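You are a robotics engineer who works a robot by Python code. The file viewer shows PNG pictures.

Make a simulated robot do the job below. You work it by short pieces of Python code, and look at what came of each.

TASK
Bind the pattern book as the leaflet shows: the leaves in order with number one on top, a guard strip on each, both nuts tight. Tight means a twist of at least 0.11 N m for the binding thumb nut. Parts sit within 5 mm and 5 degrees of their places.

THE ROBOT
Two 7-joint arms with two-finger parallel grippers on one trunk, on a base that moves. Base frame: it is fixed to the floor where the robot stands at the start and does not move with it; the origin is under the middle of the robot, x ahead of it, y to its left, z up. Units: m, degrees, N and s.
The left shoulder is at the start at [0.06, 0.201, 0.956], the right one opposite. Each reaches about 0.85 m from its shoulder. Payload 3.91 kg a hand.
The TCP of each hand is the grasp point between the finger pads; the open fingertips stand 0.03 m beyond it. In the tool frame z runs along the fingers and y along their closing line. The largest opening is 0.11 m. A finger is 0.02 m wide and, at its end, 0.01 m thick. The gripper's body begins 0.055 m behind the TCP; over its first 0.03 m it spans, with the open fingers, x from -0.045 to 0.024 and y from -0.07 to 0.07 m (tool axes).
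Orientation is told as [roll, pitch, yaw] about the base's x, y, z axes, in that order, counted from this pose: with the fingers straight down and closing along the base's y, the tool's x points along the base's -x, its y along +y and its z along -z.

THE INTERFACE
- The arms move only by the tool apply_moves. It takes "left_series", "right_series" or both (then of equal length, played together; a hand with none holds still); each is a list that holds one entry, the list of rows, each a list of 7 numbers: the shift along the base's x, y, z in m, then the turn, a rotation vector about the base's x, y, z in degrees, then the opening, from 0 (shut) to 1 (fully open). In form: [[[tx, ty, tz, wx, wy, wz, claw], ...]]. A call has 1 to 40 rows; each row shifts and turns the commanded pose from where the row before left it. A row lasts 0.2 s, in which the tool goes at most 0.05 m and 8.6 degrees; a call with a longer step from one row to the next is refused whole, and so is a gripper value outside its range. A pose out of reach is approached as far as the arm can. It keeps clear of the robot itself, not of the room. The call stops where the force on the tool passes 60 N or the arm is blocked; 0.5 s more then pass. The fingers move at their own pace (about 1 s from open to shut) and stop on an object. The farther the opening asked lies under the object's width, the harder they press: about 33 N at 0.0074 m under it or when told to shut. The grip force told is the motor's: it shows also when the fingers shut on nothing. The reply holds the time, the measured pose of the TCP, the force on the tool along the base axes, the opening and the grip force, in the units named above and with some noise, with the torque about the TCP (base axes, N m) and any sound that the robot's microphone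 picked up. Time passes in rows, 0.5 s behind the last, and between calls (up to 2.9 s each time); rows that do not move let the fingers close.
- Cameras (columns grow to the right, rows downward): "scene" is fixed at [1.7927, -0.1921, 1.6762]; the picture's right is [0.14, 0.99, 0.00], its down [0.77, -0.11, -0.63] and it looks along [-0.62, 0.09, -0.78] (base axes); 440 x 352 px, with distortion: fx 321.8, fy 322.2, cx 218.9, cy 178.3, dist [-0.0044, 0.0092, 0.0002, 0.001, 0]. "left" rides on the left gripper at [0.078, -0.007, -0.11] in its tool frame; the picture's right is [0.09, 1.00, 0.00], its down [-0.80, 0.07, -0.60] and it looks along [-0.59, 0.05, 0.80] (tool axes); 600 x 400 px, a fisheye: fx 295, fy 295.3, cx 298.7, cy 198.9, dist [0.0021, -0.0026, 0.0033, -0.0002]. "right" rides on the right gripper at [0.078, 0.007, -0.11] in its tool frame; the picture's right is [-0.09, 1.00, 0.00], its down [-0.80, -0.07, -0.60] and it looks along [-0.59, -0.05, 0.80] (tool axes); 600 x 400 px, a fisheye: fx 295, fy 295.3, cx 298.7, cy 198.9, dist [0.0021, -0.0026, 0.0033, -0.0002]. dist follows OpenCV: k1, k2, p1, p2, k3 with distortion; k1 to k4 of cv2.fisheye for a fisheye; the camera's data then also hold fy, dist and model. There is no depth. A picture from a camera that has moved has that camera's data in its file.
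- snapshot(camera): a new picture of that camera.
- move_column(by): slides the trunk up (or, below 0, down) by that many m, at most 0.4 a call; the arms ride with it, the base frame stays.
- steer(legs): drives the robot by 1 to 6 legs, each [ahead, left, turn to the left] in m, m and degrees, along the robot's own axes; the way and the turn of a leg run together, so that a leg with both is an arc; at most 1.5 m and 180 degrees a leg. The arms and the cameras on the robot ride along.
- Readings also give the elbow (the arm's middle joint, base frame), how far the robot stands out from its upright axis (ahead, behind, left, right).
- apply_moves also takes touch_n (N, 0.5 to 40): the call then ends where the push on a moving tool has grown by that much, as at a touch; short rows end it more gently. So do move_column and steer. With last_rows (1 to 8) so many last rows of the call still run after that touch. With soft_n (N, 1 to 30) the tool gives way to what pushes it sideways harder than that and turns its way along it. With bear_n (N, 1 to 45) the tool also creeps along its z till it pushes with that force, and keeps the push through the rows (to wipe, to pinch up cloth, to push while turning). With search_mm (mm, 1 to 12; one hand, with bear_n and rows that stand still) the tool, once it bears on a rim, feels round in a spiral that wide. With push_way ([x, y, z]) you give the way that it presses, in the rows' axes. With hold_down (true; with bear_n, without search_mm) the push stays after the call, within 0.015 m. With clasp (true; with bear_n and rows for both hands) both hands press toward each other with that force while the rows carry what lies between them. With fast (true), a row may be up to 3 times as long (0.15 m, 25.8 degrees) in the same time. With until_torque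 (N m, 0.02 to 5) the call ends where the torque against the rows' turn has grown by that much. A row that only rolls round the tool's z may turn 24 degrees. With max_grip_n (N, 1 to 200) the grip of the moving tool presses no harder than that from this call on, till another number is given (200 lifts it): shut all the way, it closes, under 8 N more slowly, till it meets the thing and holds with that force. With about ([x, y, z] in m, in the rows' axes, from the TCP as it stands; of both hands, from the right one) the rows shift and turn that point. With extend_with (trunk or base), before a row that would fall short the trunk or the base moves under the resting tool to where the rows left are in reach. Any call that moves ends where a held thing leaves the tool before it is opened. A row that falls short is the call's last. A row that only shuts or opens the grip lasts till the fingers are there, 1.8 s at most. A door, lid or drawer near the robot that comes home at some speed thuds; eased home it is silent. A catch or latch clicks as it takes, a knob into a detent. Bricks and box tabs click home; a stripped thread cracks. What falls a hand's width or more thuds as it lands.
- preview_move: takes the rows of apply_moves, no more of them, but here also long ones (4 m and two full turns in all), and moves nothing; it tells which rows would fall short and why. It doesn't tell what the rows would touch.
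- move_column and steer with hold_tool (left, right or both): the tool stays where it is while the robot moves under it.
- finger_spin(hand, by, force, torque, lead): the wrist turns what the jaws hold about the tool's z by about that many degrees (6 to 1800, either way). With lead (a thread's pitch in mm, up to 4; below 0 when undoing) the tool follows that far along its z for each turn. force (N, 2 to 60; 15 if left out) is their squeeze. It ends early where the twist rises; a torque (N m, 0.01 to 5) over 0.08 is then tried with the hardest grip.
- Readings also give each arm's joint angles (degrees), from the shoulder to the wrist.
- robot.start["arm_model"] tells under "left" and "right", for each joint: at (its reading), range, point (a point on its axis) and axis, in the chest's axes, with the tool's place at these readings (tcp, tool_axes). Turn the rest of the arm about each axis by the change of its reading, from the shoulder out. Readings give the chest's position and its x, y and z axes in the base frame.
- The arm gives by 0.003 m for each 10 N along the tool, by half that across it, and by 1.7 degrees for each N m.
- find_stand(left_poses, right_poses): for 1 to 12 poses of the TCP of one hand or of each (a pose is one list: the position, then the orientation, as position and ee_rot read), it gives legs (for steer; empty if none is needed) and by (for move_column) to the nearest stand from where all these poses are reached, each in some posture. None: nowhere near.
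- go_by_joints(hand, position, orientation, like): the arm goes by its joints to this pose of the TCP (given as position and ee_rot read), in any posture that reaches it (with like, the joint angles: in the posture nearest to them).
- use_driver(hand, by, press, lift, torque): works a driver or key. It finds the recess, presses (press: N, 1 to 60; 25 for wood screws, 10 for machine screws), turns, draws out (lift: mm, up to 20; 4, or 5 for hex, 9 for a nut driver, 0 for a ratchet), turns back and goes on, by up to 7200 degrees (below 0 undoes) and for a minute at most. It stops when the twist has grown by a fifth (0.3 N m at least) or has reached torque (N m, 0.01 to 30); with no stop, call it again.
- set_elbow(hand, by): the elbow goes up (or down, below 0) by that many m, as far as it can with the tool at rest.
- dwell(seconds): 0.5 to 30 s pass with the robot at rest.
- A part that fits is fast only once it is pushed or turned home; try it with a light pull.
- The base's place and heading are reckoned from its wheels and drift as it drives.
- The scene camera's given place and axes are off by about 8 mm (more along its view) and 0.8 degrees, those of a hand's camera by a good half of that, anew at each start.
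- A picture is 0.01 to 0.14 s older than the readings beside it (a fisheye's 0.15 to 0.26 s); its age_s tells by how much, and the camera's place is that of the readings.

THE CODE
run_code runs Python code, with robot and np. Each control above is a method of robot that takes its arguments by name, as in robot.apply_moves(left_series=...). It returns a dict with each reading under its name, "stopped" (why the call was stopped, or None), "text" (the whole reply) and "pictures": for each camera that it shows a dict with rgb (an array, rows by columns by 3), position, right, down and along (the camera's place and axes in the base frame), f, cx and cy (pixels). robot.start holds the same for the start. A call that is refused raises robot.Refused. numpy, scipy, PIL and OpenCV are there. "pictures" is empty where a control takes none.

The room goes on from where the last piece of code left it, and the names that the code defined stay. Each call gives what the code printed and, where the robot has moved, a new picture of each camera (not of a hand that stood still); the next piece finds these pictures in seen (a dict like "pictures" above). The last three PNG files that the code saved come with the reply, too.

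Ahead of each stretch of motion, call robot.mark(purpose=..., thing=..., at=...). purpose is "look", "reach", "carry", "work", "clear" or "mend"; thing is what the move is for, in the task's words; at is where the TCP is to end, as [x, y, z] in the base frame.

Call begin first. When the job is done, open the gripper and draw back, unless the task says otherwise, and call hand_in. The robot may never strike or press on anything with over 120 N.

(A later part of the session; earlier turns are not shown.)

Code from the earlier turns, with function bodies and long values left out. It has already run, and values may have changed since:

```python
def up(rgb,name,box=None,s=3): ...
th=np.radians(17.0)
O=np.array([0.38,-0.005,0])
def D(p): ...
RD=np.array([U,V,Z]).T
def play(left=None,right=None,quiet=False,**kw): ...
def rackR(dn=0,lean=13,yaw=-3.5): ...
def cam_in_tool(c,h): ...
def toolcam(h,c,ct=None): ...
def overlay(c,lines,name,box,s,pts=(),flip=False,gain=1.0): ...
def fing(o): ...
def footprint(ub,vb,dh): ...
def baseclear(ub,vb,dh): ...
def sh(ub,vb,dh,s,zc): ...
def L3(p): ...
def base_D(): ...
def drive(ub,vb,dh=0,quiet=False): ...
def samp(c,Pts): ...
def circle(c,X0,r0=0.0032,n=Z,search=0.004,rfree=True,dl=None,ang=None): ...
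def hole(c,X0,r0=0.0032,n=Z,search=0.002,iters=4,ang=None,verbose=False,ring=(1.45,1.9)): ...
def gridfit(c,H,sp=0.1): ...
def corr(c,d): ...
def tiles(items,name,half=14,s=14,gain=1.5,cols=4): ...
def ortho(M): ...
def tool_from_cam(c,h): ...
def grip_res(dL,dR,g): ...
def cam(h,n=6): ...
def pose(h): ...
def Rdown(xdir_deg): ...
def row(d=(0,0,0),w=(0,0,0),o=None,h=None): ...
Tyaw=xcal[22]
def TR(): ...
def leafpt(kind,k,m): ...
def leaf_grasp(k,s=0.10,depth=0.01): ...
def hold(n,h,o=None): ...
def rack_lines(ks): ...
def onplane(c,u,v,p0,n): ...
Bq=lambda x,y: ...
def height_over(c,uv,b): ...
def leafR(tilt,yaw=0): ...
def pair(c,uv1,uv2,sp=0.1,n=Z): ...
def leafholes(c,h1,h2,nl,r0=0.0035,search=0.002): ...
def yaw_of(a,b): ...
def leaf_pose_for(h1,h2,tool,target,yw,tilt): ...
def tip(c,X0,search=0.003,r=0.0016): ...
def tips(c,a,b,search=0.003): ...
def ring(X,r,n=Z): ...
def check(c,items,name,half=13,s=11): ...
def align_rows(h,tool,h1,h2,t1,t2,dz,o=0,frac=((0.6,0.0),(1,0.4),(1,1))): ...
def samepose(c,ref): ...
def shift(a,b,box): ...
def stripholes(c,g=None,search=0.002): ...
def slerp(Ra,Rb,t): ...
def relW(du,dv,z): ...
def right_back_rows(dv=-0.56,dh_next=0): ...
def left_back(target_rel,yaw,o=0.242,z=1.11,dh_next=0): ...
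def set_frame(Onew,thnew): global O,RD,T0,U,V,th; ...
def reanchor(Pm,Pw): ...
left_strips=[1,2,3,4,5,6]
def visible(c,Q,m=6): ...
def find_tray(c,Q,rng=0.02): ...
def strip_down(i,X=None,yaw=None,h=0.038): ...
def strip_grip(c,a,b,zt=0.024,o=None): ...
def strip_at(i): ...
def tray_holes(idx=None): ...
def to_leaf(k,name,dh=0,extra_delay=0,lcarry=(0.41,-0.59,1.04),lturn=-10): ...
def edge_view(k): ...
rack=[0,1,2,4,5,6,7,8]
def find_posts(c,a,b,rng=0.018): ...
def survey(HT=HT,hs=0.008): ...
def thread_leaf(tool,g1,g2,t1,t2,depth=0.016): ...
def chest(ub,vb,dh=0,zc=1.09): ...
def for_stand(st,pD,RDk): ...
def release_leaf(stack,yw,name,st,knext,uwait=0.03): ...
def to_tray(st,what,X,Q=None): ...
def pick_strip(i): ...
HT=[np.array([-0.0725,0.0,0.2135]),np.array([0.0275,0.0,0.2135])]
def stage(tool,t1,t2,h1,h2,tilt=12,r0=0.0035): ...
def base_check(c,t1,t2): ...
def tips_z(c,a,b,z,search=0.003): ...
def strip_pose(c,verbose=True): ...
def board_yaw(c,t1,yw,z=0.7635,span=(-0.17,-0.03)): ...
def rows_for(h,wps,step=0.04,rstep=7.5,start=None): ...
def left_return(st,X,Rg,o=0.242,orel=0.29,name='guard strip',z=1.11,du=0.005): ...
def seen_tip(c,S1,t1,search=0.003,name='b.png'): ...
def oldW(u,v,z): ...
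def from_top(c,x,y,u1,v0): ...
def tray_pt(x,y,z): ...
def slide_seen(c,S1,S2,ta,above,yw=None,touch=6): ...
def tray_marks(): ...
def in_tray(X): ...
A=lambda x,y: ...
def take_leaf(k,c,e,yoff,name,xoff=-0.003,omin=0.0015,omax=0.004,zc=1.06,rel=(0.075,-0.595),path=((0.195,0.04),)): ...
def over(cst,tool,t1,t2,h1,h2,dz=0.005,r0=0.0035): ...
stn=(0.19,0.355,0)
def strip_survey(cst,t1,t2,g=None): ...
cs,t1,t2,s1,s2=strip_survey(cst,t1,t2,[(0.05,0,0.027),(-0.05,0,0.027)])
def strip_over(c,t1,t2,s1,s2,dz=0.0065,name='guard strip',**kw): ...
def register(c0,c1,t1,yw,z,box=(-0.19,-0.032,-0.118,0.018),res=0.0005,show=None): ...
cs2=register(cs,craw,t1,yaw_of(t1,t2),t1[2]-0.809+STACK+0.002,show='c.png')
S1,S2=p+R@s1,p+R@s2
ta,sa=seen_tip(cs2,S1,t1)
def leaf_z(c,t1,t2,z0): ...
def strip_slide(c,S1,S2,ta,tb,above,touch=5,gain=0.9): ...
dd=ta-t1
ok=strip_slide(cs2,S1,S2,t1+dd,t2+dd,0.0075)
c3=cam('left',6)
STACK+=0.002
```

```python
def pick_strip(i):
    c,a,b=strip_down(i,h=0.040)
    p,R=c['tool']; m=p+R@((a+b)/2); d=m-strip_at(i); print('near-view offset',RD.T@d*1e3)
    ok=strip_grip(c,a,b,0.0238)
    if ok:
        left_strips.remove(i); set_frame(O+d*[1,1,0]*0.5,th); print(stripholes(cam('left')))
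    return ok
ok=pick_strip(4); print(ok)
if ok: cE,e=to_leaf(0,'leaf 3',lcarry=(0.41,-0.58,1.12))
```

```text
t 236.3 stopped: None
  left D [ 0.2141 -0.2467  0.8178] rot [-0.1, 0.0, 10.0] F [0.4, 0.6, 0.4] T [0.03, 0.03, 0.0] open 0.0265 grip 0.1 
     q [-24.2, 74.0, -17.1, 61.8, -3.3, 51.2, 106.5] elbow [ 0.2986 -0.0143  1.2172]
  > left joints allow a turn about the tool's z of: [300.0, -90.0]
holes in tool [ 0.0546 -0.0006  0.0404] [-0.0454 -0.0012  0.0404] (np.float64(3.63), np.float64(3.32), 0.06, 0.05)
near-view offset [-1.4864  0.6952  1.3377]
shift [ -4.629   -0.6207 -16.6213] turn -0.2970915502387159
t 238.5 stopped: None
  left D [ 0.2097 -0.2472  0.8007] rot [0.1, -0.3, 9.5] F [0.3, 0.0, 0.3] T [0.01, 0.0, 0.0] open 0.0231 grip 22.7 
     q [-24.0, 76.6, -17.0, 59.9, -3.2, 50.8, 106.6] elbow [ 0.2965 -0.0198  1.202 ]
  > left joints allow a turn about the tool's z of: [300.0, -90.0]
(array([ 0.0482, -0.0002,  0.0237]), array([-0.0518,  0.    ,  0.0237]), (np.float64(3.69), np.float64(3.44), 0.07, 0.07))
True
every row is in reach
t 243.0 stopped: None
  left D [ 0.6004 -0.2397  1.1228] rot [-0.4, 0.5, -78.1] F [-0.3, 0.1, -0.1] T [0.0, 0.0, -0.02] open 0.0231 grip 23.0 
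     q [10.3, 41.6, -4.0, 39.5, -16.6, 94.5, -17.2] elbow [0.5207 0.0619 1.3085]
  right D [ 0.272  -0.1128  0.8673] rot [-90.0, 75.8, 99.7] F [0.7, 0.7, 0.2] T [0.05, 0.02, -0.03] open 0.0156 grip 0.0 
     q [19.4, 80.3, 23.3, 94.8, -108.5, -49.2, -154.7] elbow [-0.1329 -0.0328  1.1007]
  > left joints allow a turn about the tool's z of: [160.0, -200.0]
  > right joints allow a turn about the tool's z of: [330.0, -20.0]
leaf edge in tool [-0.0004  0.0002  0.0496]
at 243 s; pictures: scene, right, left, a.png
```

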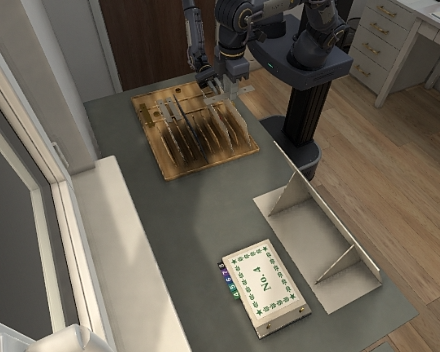

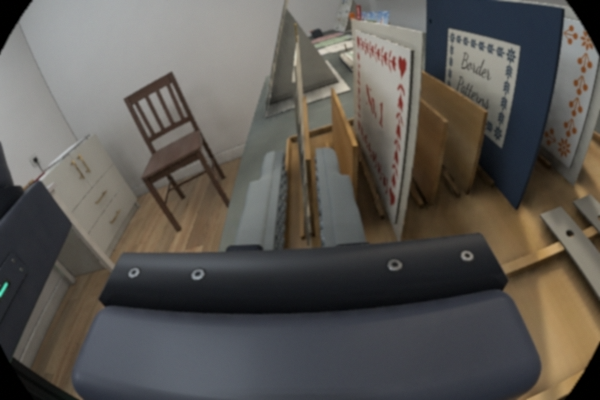

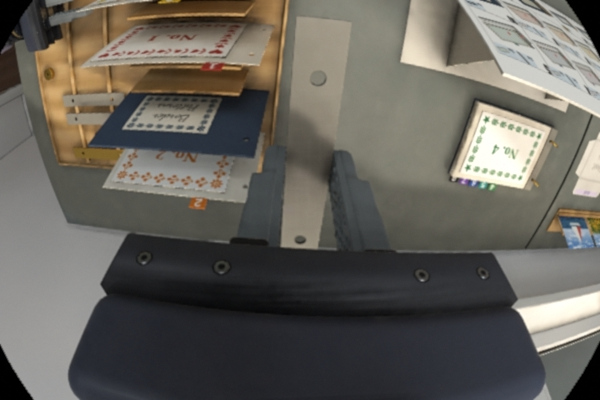

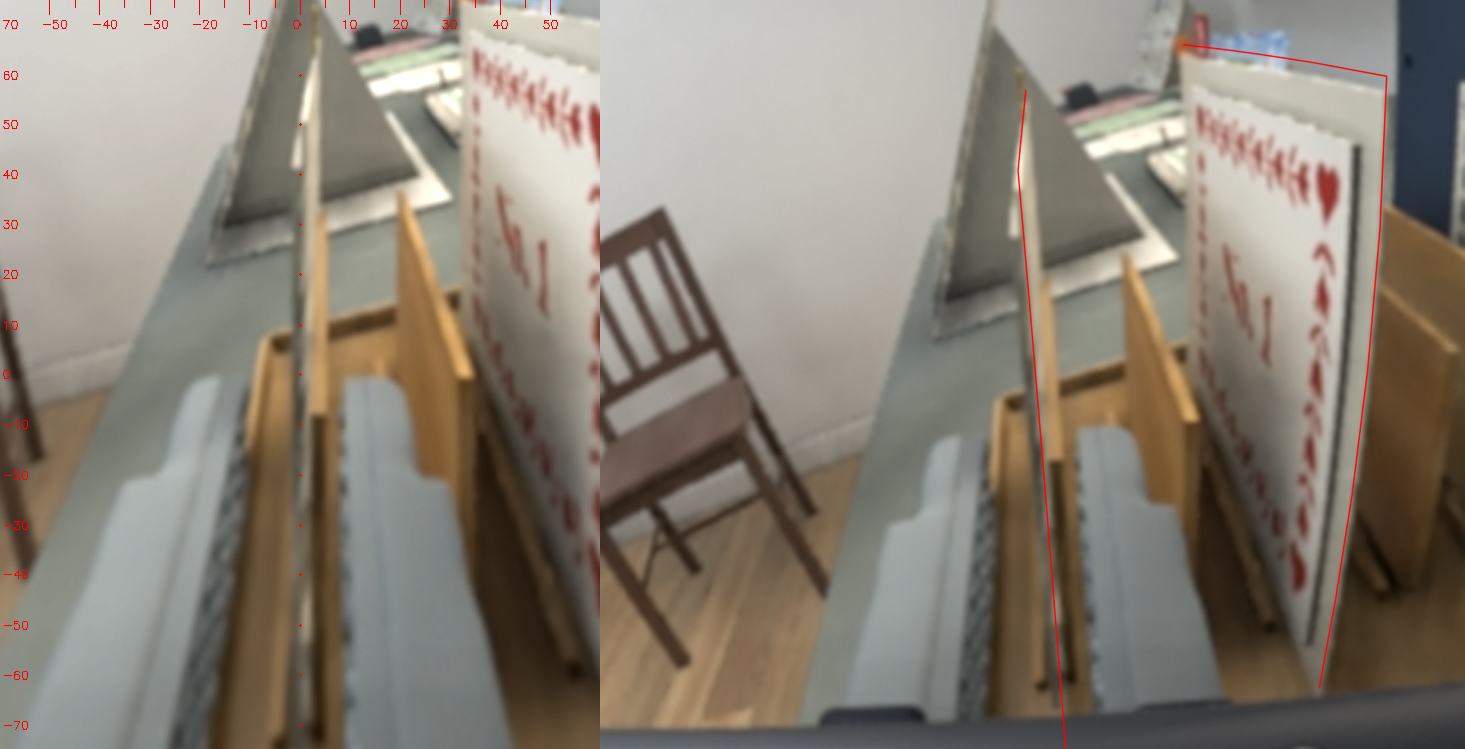

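```python
ok=take_leaf(0,cE,e,0.0003,'leaf 3',zc=1.115,path=((0.195,0.06),)); print(ok)
if ok:
    r=drive(0.785,0.255,-2,quiet=True); print(r['stopped'])
    POST=[np.array([1.130,-0.303,0.809]),np.array([1.123,-0.4028,0.809])]
    cl,tool,t1,t2,h1,h2=survey(HT)
```

```text
t 245.1 stopped: None
  right D [ 0.3318 -0.1152  0.8631] rot [-90.2, 75.7, 99.8] F [0.0, 1.7, 0.0] T [0.02, -0.06, 0.03] open 0.0027 grip 32.9 
     q [13.7, 86.7, 26.1, 89.2, -104.8, -45.3, -156.2] elbow [-0.0905 -0.0488  1.0845]
  > right joints allow a turn about the tool's z of: [330.0, -50.0]
every row is in reach
t 248.7 stopped: None
  right D [ 0.2686 -0.2553  1.117 ] rot [-78.6, 0.2, 102.3] F [-0.3, -0.4, -0.2] T [-0.01, 0.03, -0.01] open 0.0025 grip 32.7 
     q [-5.8, 53.4, 7.9, 68.6, -118.7, -61.5, -22.5] elbow [-0.0516  0.009   1.2895]
  > right joints allow a turn about the tool's z of: [190.0, -170.0]
True
leg [ 0.076  0.595 -2.147] base [ 0.7897  0.2637 -1.853 ]
None
coarse posts 0.221 [ 1.1285 -0.306   0.809 ] [ 1.12   -0.4058  0.809 ]
tips [ 1.1277 -0.3063  0.8104] [ 1.1196 -0.406   0.8104] (np.float64(8.4), np.float64(7.2)) -4.630848134413709
holes [ 1.061  -0.2819  1.0759] [ 1.0533 -0.3816  1.0759] (np.float64(3.53), np.float64(3.25), 0.06, 0.03) in tool [-0.0716 -0.001   0.213 ] [ 0.0284 -0.0002  0.2119]
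at 253 s; pictures: scene, right, left, a.png
```

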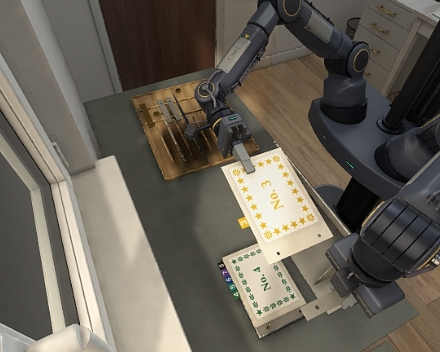

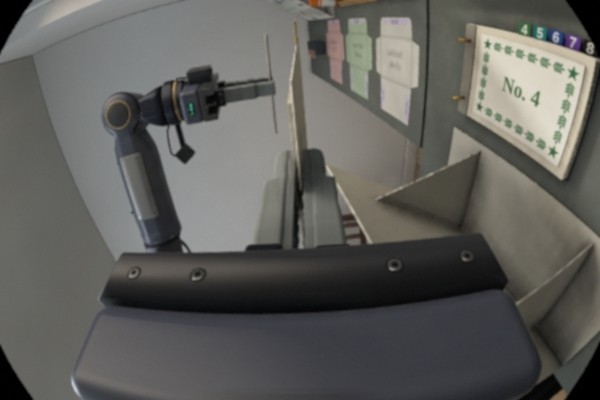

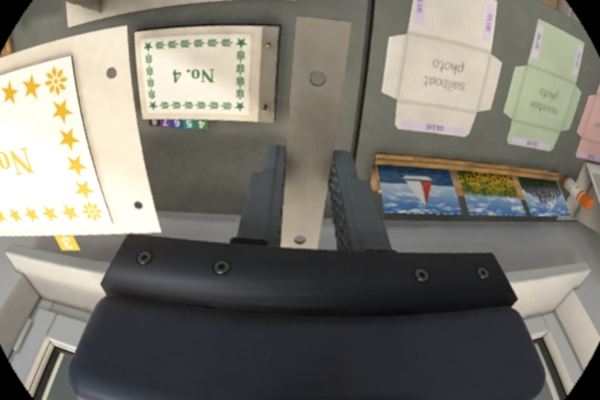

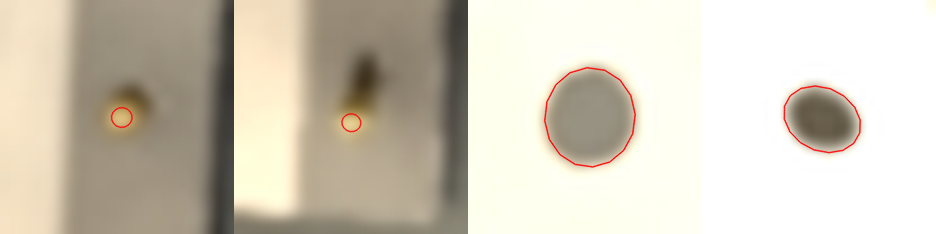

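```python
cst,tool,t1,t2,h1,h2=stage(tool,t1,t2,h1,h2,tilt=11)
cl,tool,g1,g2,ta=over(cst,tool,t1,t2,h1,h2)
```

```text
t 254.5 stopped: None
  left D [ 1.178  -0.3619  0.8645] rot [-0.3, 0.1, -80.7] F [-0.1, -0.3, 0.2] T [0.0, -0.01, -0.01] open 0.0231 grip 23.7 
     q [18.0, 60.1, -5.0, 52.1, -16.3, 61.8, -15.8] elbow [ 1.1221 -0.0893  1.2174]
  right D [ 0.8902 -0.3611  0.8613] rot [-78.8, -0.1, 99.7] F [0.1, -0.9, -0.5] T [0.03, 0.04, 0.05] open 0.0025 grip 33.1 
     q [-1.4, 88.0, 8.2, 49.4, -116.5, -59.4, -40.1] elbow [ 0.583  -0.1284  1.1042]
  > left joints allow a turn about the tool's z of: [170.0, -210.0]
  > right joints allow a turn about the tool's z of: [210.0, -140.0]
coarse posts 0.326 [ 1.1317 -0.3043  0.8104] [ 1.1226 -0.404   0.8104]
tips [ 1.1286 -0.3048  0.8077] [ 1.1211 -0.4045  0.8077] (np.float64(17.4), np.float64(14.3)) -4.270586666065435
holes [ 1.1046 -0.3045  0.8204] [ 1.0974 -0.4043  0.8204] (np.float64(3.53), np.float64(3.51), 0.05, 0.03) in tool [-0.0722  0.0026  0.2137] [0.0278 0.0025 0.2135]
shift [23.8716  0.289  -7.7645] turn -0.15
over (np.float64(3.43), np.float64(3.58), 0.07, 0.05) [ 1.1387 -0.3767  6.7495] [ 1.3195 -0.3901  6.7495]
seen tip vs hole [-0.9     0.     -6.7495] vs reckoned [ 0.2387 -0.3767  0.    ] 88.8
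at 255 s; pictures: scene, right, left, a.png, b.png, c.png
```

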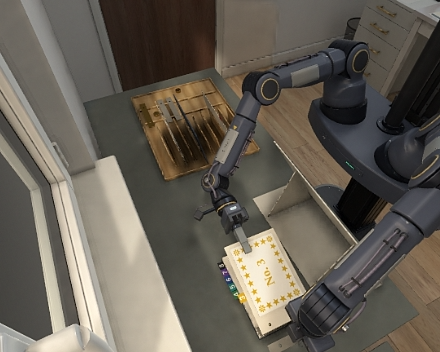

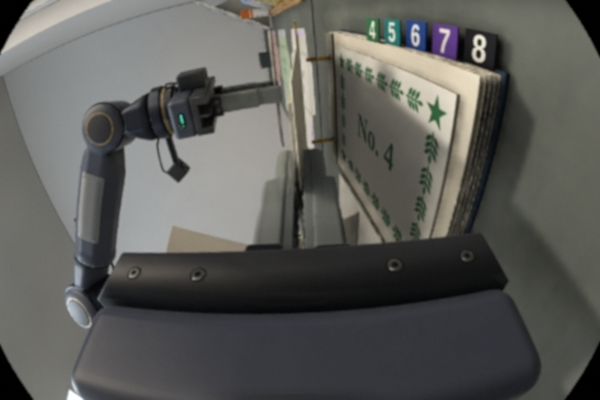

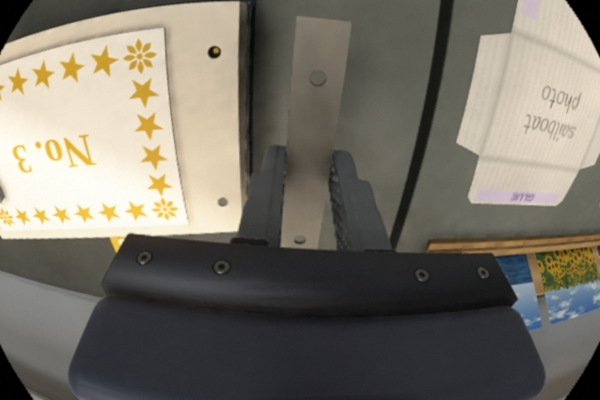

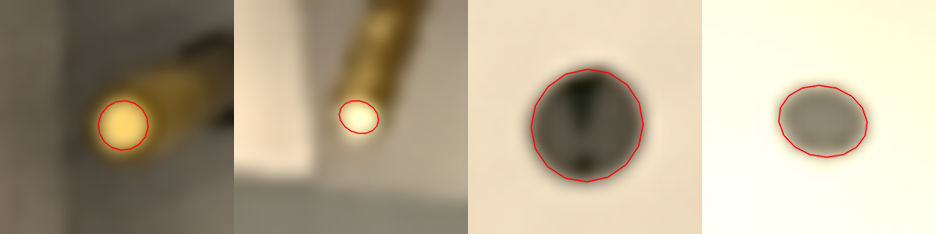

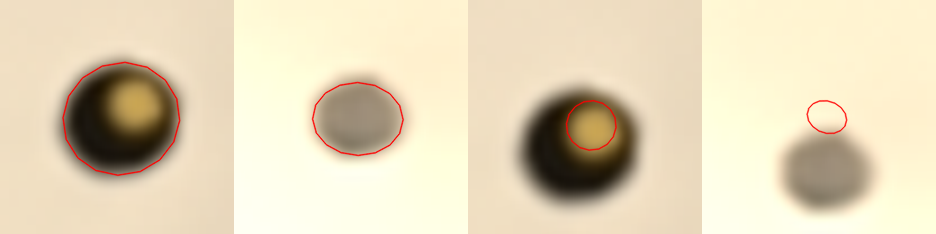

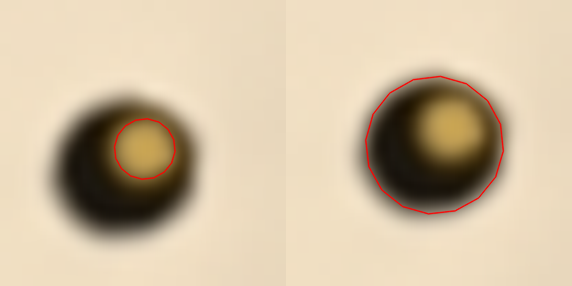

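```python
dd=(ta-t1)*0.7; ok=thread_leaf(tool,g1,g2,t1+dd,t2+dd,0.0135); print(ok)
```

```text
shift [ -1.0723   0.501  -20.2495] turn -0.1
t 257.0 stopped: None
  right D [ 0.9128 -0.3614  0.8358] rot [-79.5, -0.1, 100.0] F [1.0, -0.3, 0.8] T [0.15, -0.23, 0.05] open 0.0025 grip 33.0 
     q [-2.9, 94.0, 8.2, 43.2, -115.6, -59.7, -40.1] elbow [ 0.6024 -0.131   1.0744]
  > right joints allow a turn about the tool's z of: [210.0, -140.0]
holes now [ -0.101    0.7374 -10.7344] [  0.3272   0.7065 -10.9141]
True
at 257 s; pictures: scene, right, a.png
```

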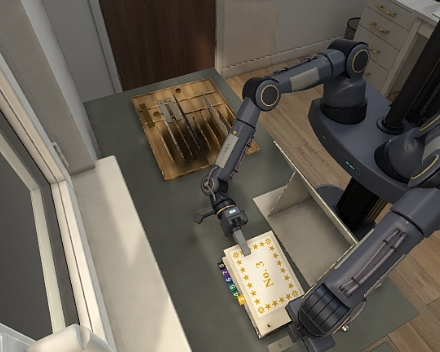

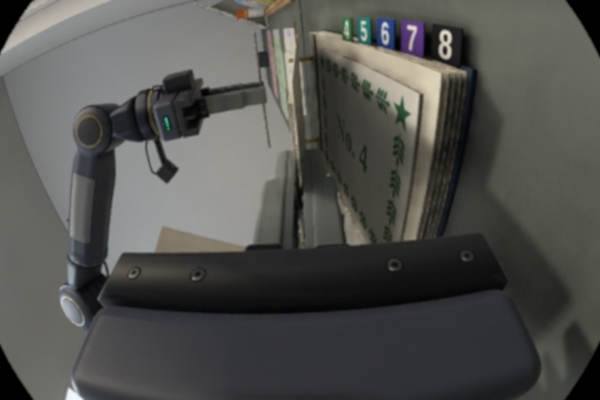

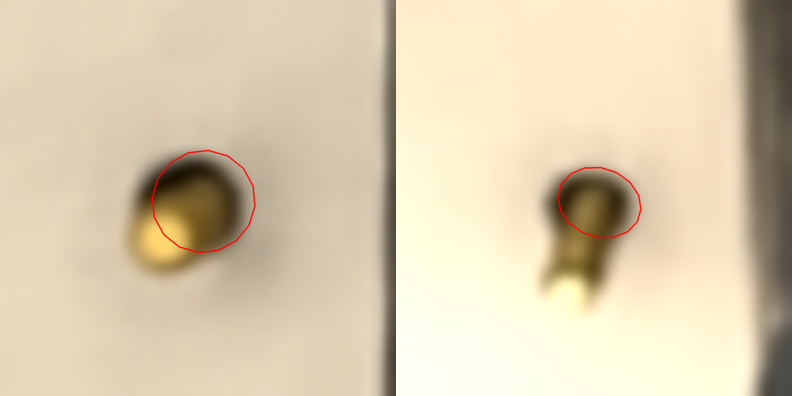

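```python
stn=(0.24,0.262,0)
release_leaf(STACK,yaw_of(t1,t2),'leaf 3',stn,7,uwait=0.04); STACK+=0.0015
cs,t1,t2,s1,s2=strip_survey(cst,t1,t2,[(0.0482,0,0.0237),(-0.0518,0,0.0237)])
print('leaf top under the tips',leaf_z(cs,t1,t2,t1[2]-0.809+STACK),(STACK-0.809)*1e3)
```

```text
opening 0.055295651905391895
t 262.9 stopped: None
  right D [ 0.5642 -0.3479  1.0409] rot [-90.7, 76.2, 96.6] F [-0.7, 0.3, -0.9] T [0.0, -0.04, -0.02] open 0.0156 grip 0.2 
     q [28.2, 62.3, 14.9, 54.3, -126.7, -90.3, -104.8] elbow [ 0.3927 -0.0489  1.1921]
  > right joints allow a turn about the tool's z of: [280.0, -70.0]
tips moved [1.55 0.4  0.  ] [1.5524 0.3998 0.    ] (np.float64(12.7), np.float64(0.0)) yaw -4.2691885470865945 before -4.270586666065435 edge -4.089193719089859
strip holes [ 0.0482 -0.0001  0.0235] [-0.0518 -0.      0.0235] (np.float64(3.92), np.float64(3.84), 0.05, 0.03)
leaf top under the tips (np.float64(0.15422520933250042), np.float64(-23.22540128299555)) -23.500000000000078
at 263 s; pictures: scene, right, b.png, c.png
```

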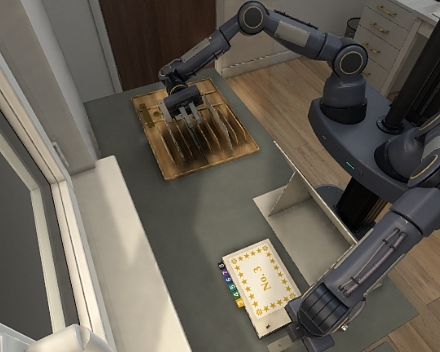

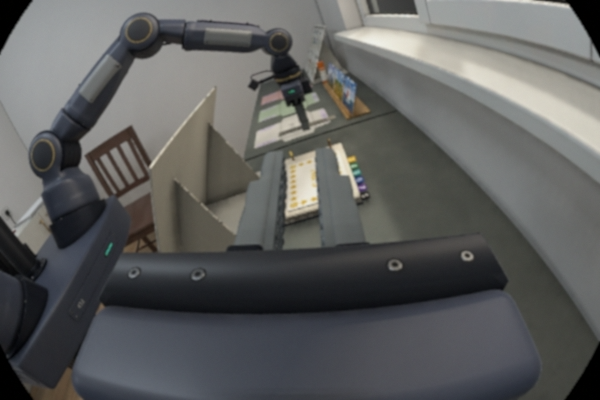

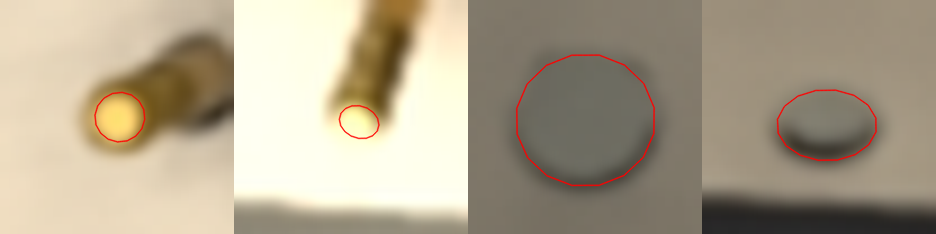

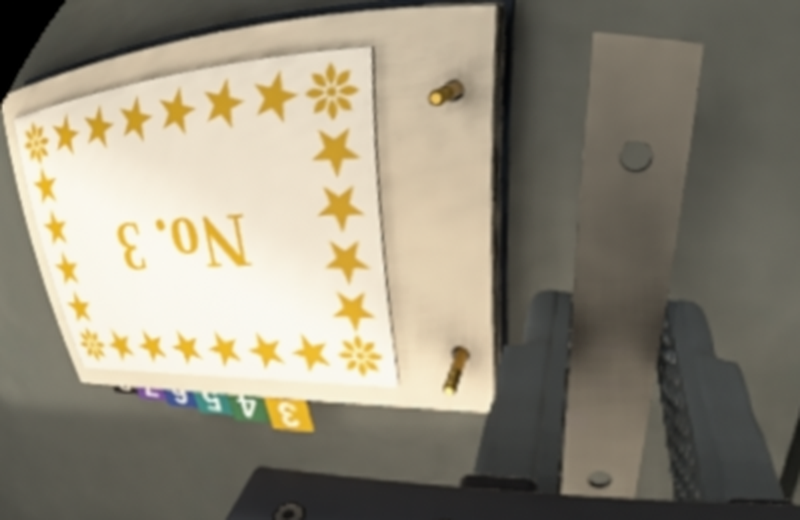

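```python
cs2,S1,S2,ta=strip_over(cs,t1,t2,s1,s2)
```

```text
shift [-53.0695  11.2204 -25.198 ] turn 0.12
registered: shift [ 1.47 -0.27 -1.47] turn -0.0 misfit 0.5
over [0.7363 0.2424 8.6167] [0.4152 0.2671 8.4104]
seen tip vs hole [-0.6    -0.6    -8.6167] vs reckoned [ 0.1363 -0.3576  0.    ] 38.3
at 265 s; pictures: scene, left, a.png, b.png
```

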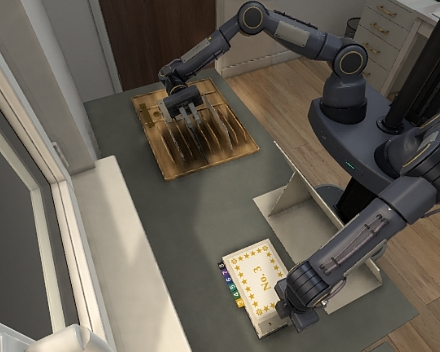

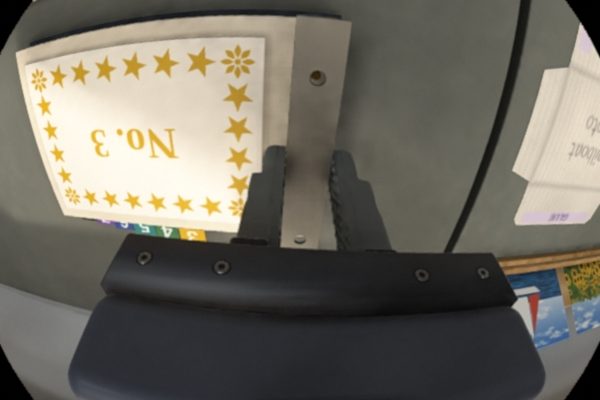

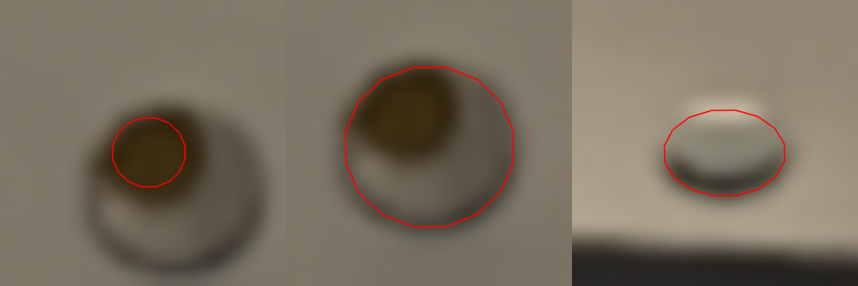

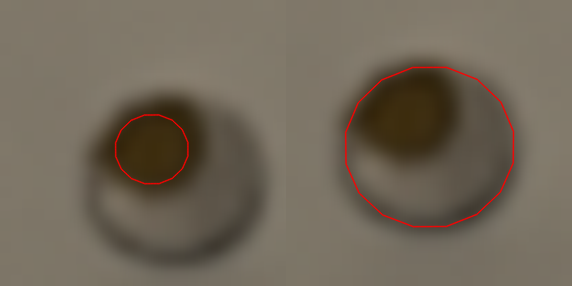

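```python
def strip_slide(c,S1,S2,ta,tb,above,touch=7,gain=0.9):
    p,R=c['tool']; e=RD.T@((ta+tb)/2-(S1+S2)/2); dy=yaw_of(ta,tb)-yaw_of(S1,S2); dz=ta[2]-(0.809-STACK-above)-(S1[2]+S2[2])/2
    print('correction',e[:2]*1e3,dy,'down',dz); n=max(1,int(np.ceil(-(dz+0.008)/0.0035)))
    rows=[row((e[0]*gain,e[1]*gain,-0.001),(0,0,dy),0),row((0,0,-0.002),o=0),row((0,0,-0.002),o=0),row((0,0,-0.003),o=0)]+[row((0,-0.00015,(dz+0.008)/n),o=0)]*n
    r=play(left=rows,touch_n=touch)
    c2=cam('left',6); up(c2['rgb'],'a.png',(230,0,390,260),3); return not r['stopped']
dd=(ta-t1)*0.5
ok=strip_slide(cs2,S1,S2,t1+dd,t2+dd,0.0105); print(ok)
```

```text
correction [-0.5076 -0.4336] 0.18451956468914066 down -0.021513543842203386
t 266.8 stopped: None
  left D [ 1.1248 -0.3528  0.8169] rot [-0.2, 0.1, -80.7] F [-0.7, -0.7, -0.3] T [-0.01, -0.02, 0.03] open 0.0231 grip 22.5 
     q [14.1, 62.5, -6.1, 59.8, -17.1, 53.1, -9.5] elbow [ 1.1064 -0.1022  1.2134]
  > left joints allow a turn about the tool's z of: [180.0, -210.0]
True
at 267 s; pictures: scene, left, a.png
```

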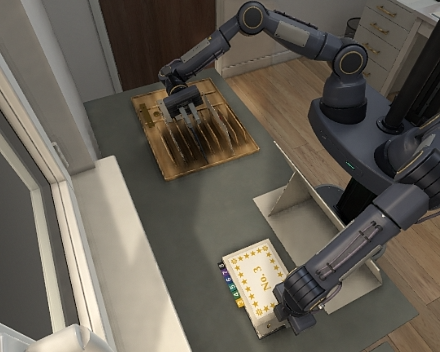

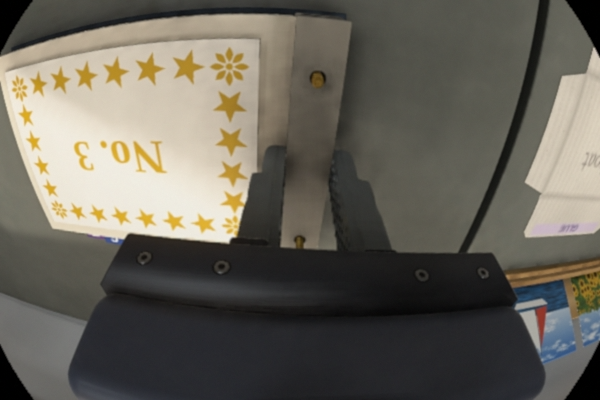

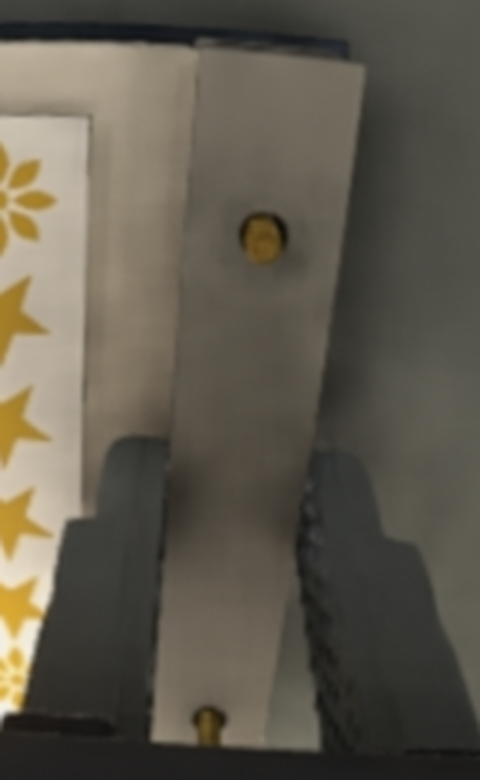

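```python
left_return(stn,strip_at(5),Rdown(180+Tyaw),du=0.012); STACK+=0.002
cT=to_tray(stn,'guard strip and leaf 2',strip_at(5),tray_marks)
```

```text
t 271.4 stopped: None
  left D [ 0.7507 -0.2829  1.109 ] rot [0.1, -0.3, 8.2] F [0.6, 0.1, 0.6] T [-0.05, -0.01, 0.01] open 0.0271 grip 0.0 
     q [-40.1, 51.2, -20.6, 55.6, -2.3, 84.0, 112.4] elbow [ 0.8958 -0.0066  1.3472]
  > left joints allow a turn about the tool's z of: [310.0, -70.0]
leg [ 0.011 -0.549  1.853] base [ 0.2496  0.255  -0.653 ]
coarse [41.591  -1.     -0.001   0.0005]
drift [-1.2  0.8] mm -0.58 deg; residuals [0.7 0.1 0.3 0.1 0.2 0.7]
[ 0.2448  0.2547 -0.071 ]
at 275 s; pictures: scene, right, left, c.png, b.png
```

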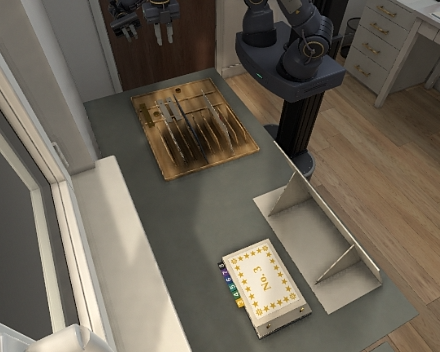

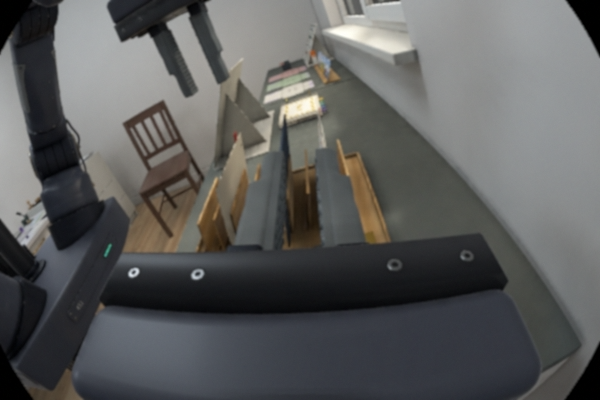

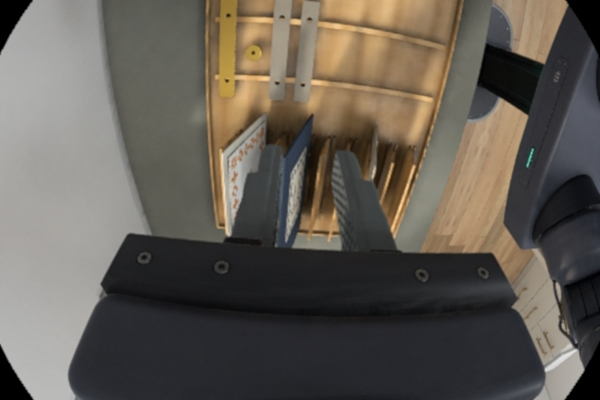

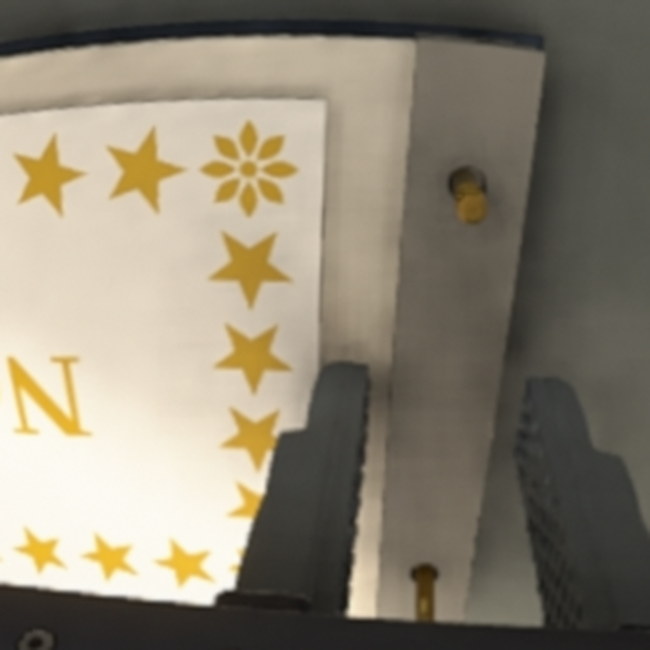

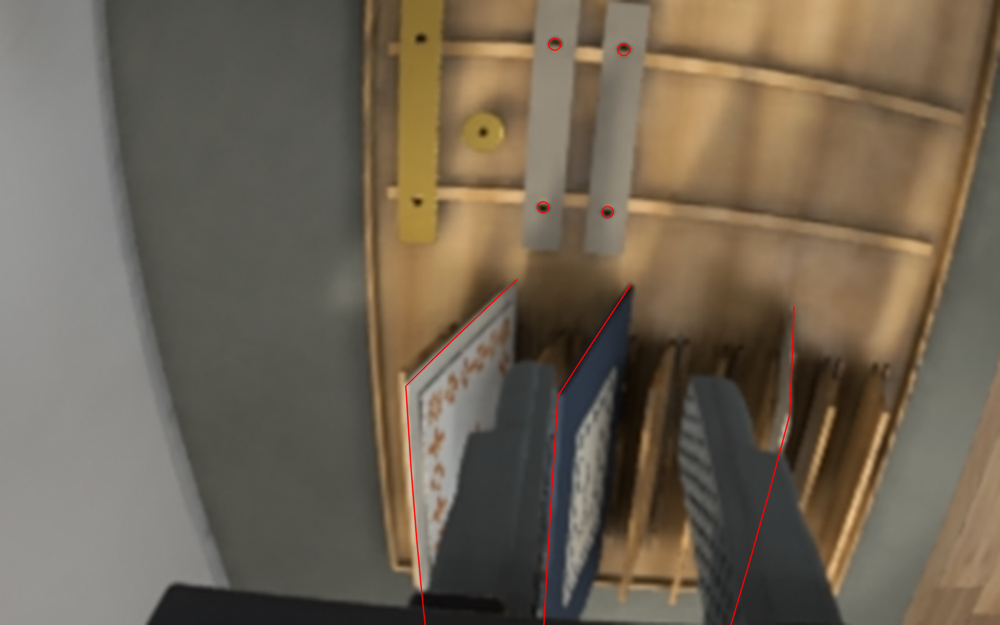

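```python
ok=pick_strip(5); print(ok)
if ok: cE,e=to_leaf(7,'leaf 2')
```

```text
t 277.1 stopped: None
  left D [ 0.2093 -0.2837  0.8164] rot [-0.3, -0.1, 9.0] F [0.7, 0.0, -0.6] T [-0.02, 0.0, 0.0] open 0.0271 grip 0.1 
     q [-33.5, 74.2, -19.0, 69.5, 0.2, 46.1, 112.2] elbow [ 0.3073 -0.0767  1.2407]
  > left joints allow a turn about the tool's z of: [320.0, -90.0]
holes in tool [ 0.0517 -0.0011  0.0394] [-0.0483 -0.001   0.0394] (np.float64(3.63), np.float64(3.28), 0.08, 0.06)
near-view offset [-1.7929 -0.3429 -0.6577]
shift [ -1.6913  -1.0018 -15.6234] turn 0.053256206992256416
t 279.2 stopped: None
  left D [ 0.2081 -0.2868  0.8008] rot [-0.2, -0.2, 9.0] F [-0.1, 0.3, -0.3] T [0.0, 0.03, 0.0] open 0.0229 grip 22.7 
     q [-32.8, 76.5, -19.0, 68.0, 0.4, 45.5, 112.2] elbow [ 0.3031 -0.0836  1.2263]
  > left joints allow a turn about the tool's z of: [320.0, -80.0]
(array([0.0502, 0.0002, 0.024 ]), array([-0.0498, -0.0002,  0.024 ]), (np.float64(3.7), np.float64(3.37), 0.06, 0.04))
True
every row is in reach
t 283.7 stopped: None
  left D [ 0.6547 -0.3334  1.0383] rot [-0.1, 0.3, -78.3] F [0.7, 0.4, 0.3] T [0.0, 0.0, -0.01] open 0.0229 grip 23.1 
     q [13.2, 43.9, -4.3, 51.1, -16.6, 80.0, -15.5] elbow [ 0.5789 -0.0333  1.2984]
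  right D [ 0.2575 -0.3668  0.868 ] rot [-89.3, 75.8, 100.0] F [0.7, 0.1, 0.5] T [-0.01, 0.03, 0.04] open 0.0156 grip 0.1 
     q [14.9, 87.9, 17.9, 50.8, -124.3, -69.5, -119.7] elbow [-0.0416 -0.132   1.0723]
  > left joints allow a turn about the tool's z of: [170.0, -200.0]
  > right joints allow a turn about the tool's z of: [290.0, -60.0]
leaf edge in tool [ 0.0001 -0.0011  0.0459]
at 284 s; pictures: scene, right, left, a.png
```

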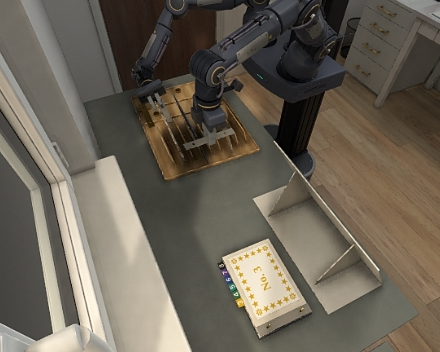

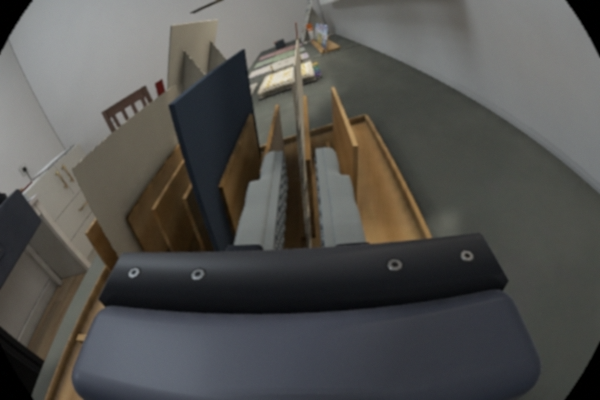

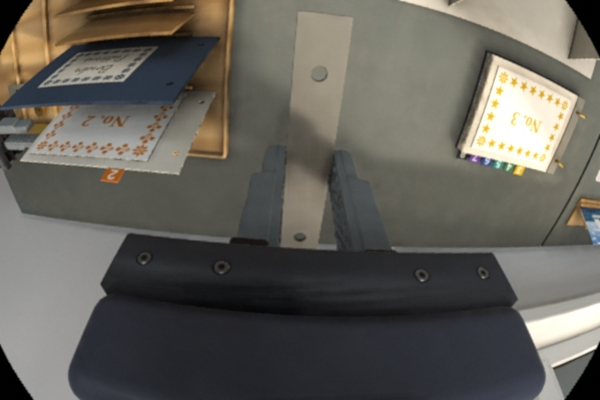

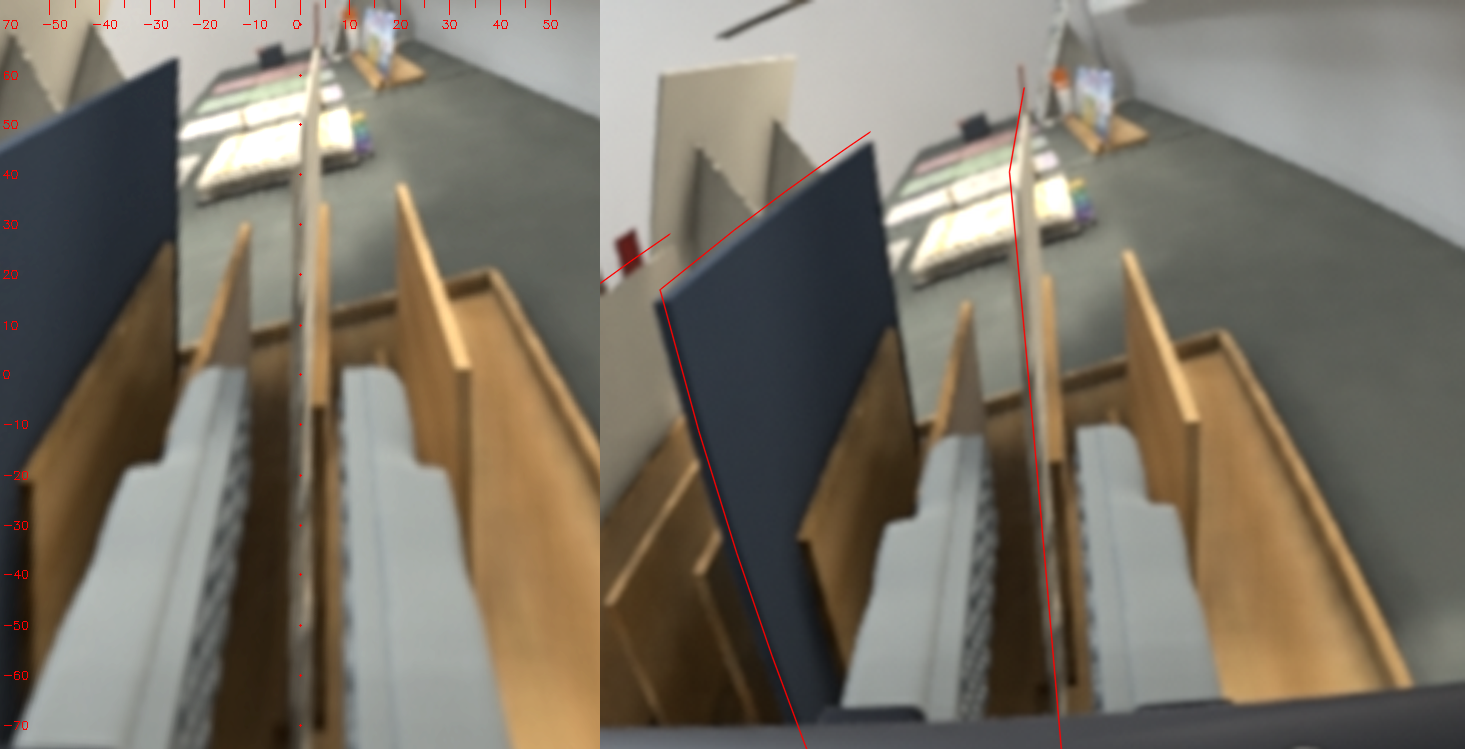

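```python
e[2]=0.048
ok=take_leaf(7,cE,e,-0.0001,'leaf 2',path=((0.195,0.005),)); print(ok)
if ok:
    r=drive(0.785,0.25,-2,quiet=True); print(r['stopped'])
    cl,tool,t1,t2,h1,h2=survey(HT)
```

```text
t 285.8 stopped: None
  right D [ 0.3167 -0.3706  0.8638] rot [-90.8, 75.8, 98.7] F [-1.1, 1.6, 0.9] T [-0.01, 0.03, 0.01] open 0.0027 grip 33.1 
     q [9.4, 91.9, 19.1, 47.2, -122.0, -65.8, -119.6] elbow [-0.0054 -0.1405  1.0618]
  > right joints allow a turn about the tool's z of: [290.0, -60.0]
every row is in reach
t 289.4 stopped: None
  right D [ 0.3181 -0.3389  1.0609] rot [-78.7, 0.0, 101.2] F [0.9, -0.4, -0.1] T [-0.03, -0.01, 0.0] open 0.0025 grip 33.0 
     q [-3.3, 57.4, 8.0, 71.8, -116.4, -59.9, -30.5] elbow [-0.0028 -0.0917  1.2685]
  > right joints allow a turn about the tool's z of: [200.0, -160.0]
True
leg [-0.005  0.539 -1.929] base [ 0.7992  0.2524 -1.371 ]
None
coarse posts 0.285 [ 1.125  -0.3075  0.809 ] [ 1.116  -0.4073  0.809 ]
tips [ 1.1233 -0.3085  0.8077] [ 1.1152 -0.4082  0.8077] (np.float64(7.9), np.float64(8.3)) -4.63468879323096
holes [ 1.0668 -0.2788  1.0191] [ 1.0599 -0.3785  1.0191] (np.float64(3.59), np.float64(3.41), 0.06, 0.03) in tool [-0.0733  0.0024  0.2119] [0.0267 0.003  0.211 ]
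at 293 s; pictures: scene, right, left, a.png
```

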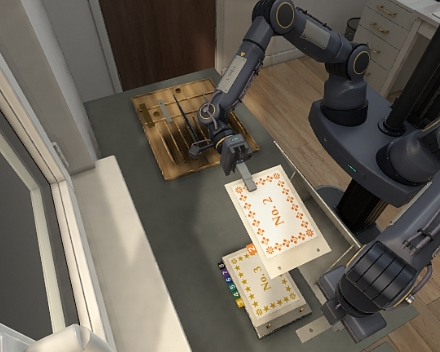

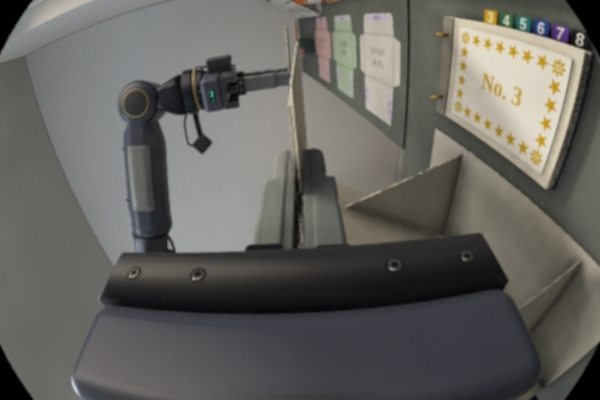

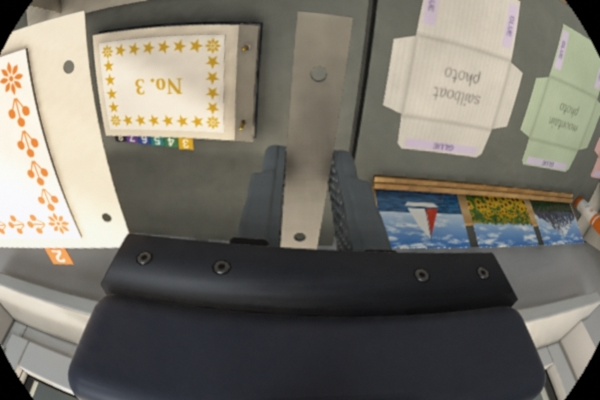

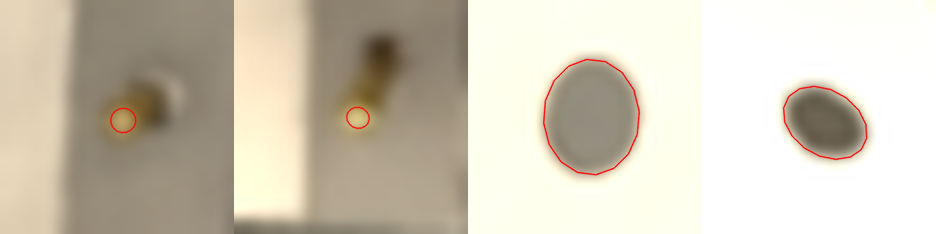

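```python
import inspect, types
names=[k for k,v in globals().items() if isinstance(v,types.FunctionType)]
print(names)
print(STACK,left_strips,rack,D(t1),D(t2),h1,h2)
```

```text
['up', 'ray', 'proj', 'onz', 'tri', 'px', 'D', 'W', 'upd', 'eul2R', 'R2eul', 'pose', 'rot', 'leg_to', 'rows_for', 'pad', 'brief', 'play', 'Rzx', 'fwd', 'rot180', 'snap', 'snapn', 'rect', 'r180', 'least_squares', 'fk', 'chest', 'chest_now', 'ik', 'show', 'leafR', 'rackR', 'top', 'cam_in_tool', 'toolcam', 'overlay', 'fing', 'footprint', 'baseclear', 'sh', 'L3', 'base_D', 'drive', 'map_coordinates', 'minimize', 'samp', 'circle', 'hole', 'gridfit', 'corr', 'res', 'tiles', 'ortho', 'tool_from_cam', 'grip_res', 'cam', 'Rdown', 'row', 'TR', 'leafpt', 'leaf_grasp', 'hold', 'rack_lines', 'A', 'Bq', 'onplane', 'height_over', 'pair', 'leafholes', 'yaw_of', 'leaf_pose_for', 'tip', 'tips', 'ring', 'check', 'align_rows', 'samepose', 'shift', 'stripholes', 'slerp', 'relW', 'right_back_rows', 'strip_at', 'left_back', 'set_frame', 'reanchor', 'tray_holes', 'visible', 'find_tray', 'strip_down', 'strip_grip', 'to_leaf', 'edge_view', 'take_leaf', 'find_posts', 'survey', 'stage', 'over', 'thread_leaf', 'for_stand', 'release_leaf', 'strip_survey', 'strip_over', 'strip_slide', 'left_return', 'to_tray', 'pick_strip', 'base_check', 'tips_z', 'seen_tip', 'strip_pose', 'board_yaw', 'oldW', 'from_top', 'tray_pt', 'slide_seen', 'tray_marks', 'in_tray', 'register', 'leaf_z']
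0.7875 [6] [2, 5] [ 1.1233 -0.3085  0.8077] [ 1.1152 -0.4082  0.8077] [ 1.4661 -0.009   1.0191] [ 1.4822 -0.1077  1.0191]
at 293 s; pictures: none, as the robot has not moved
```

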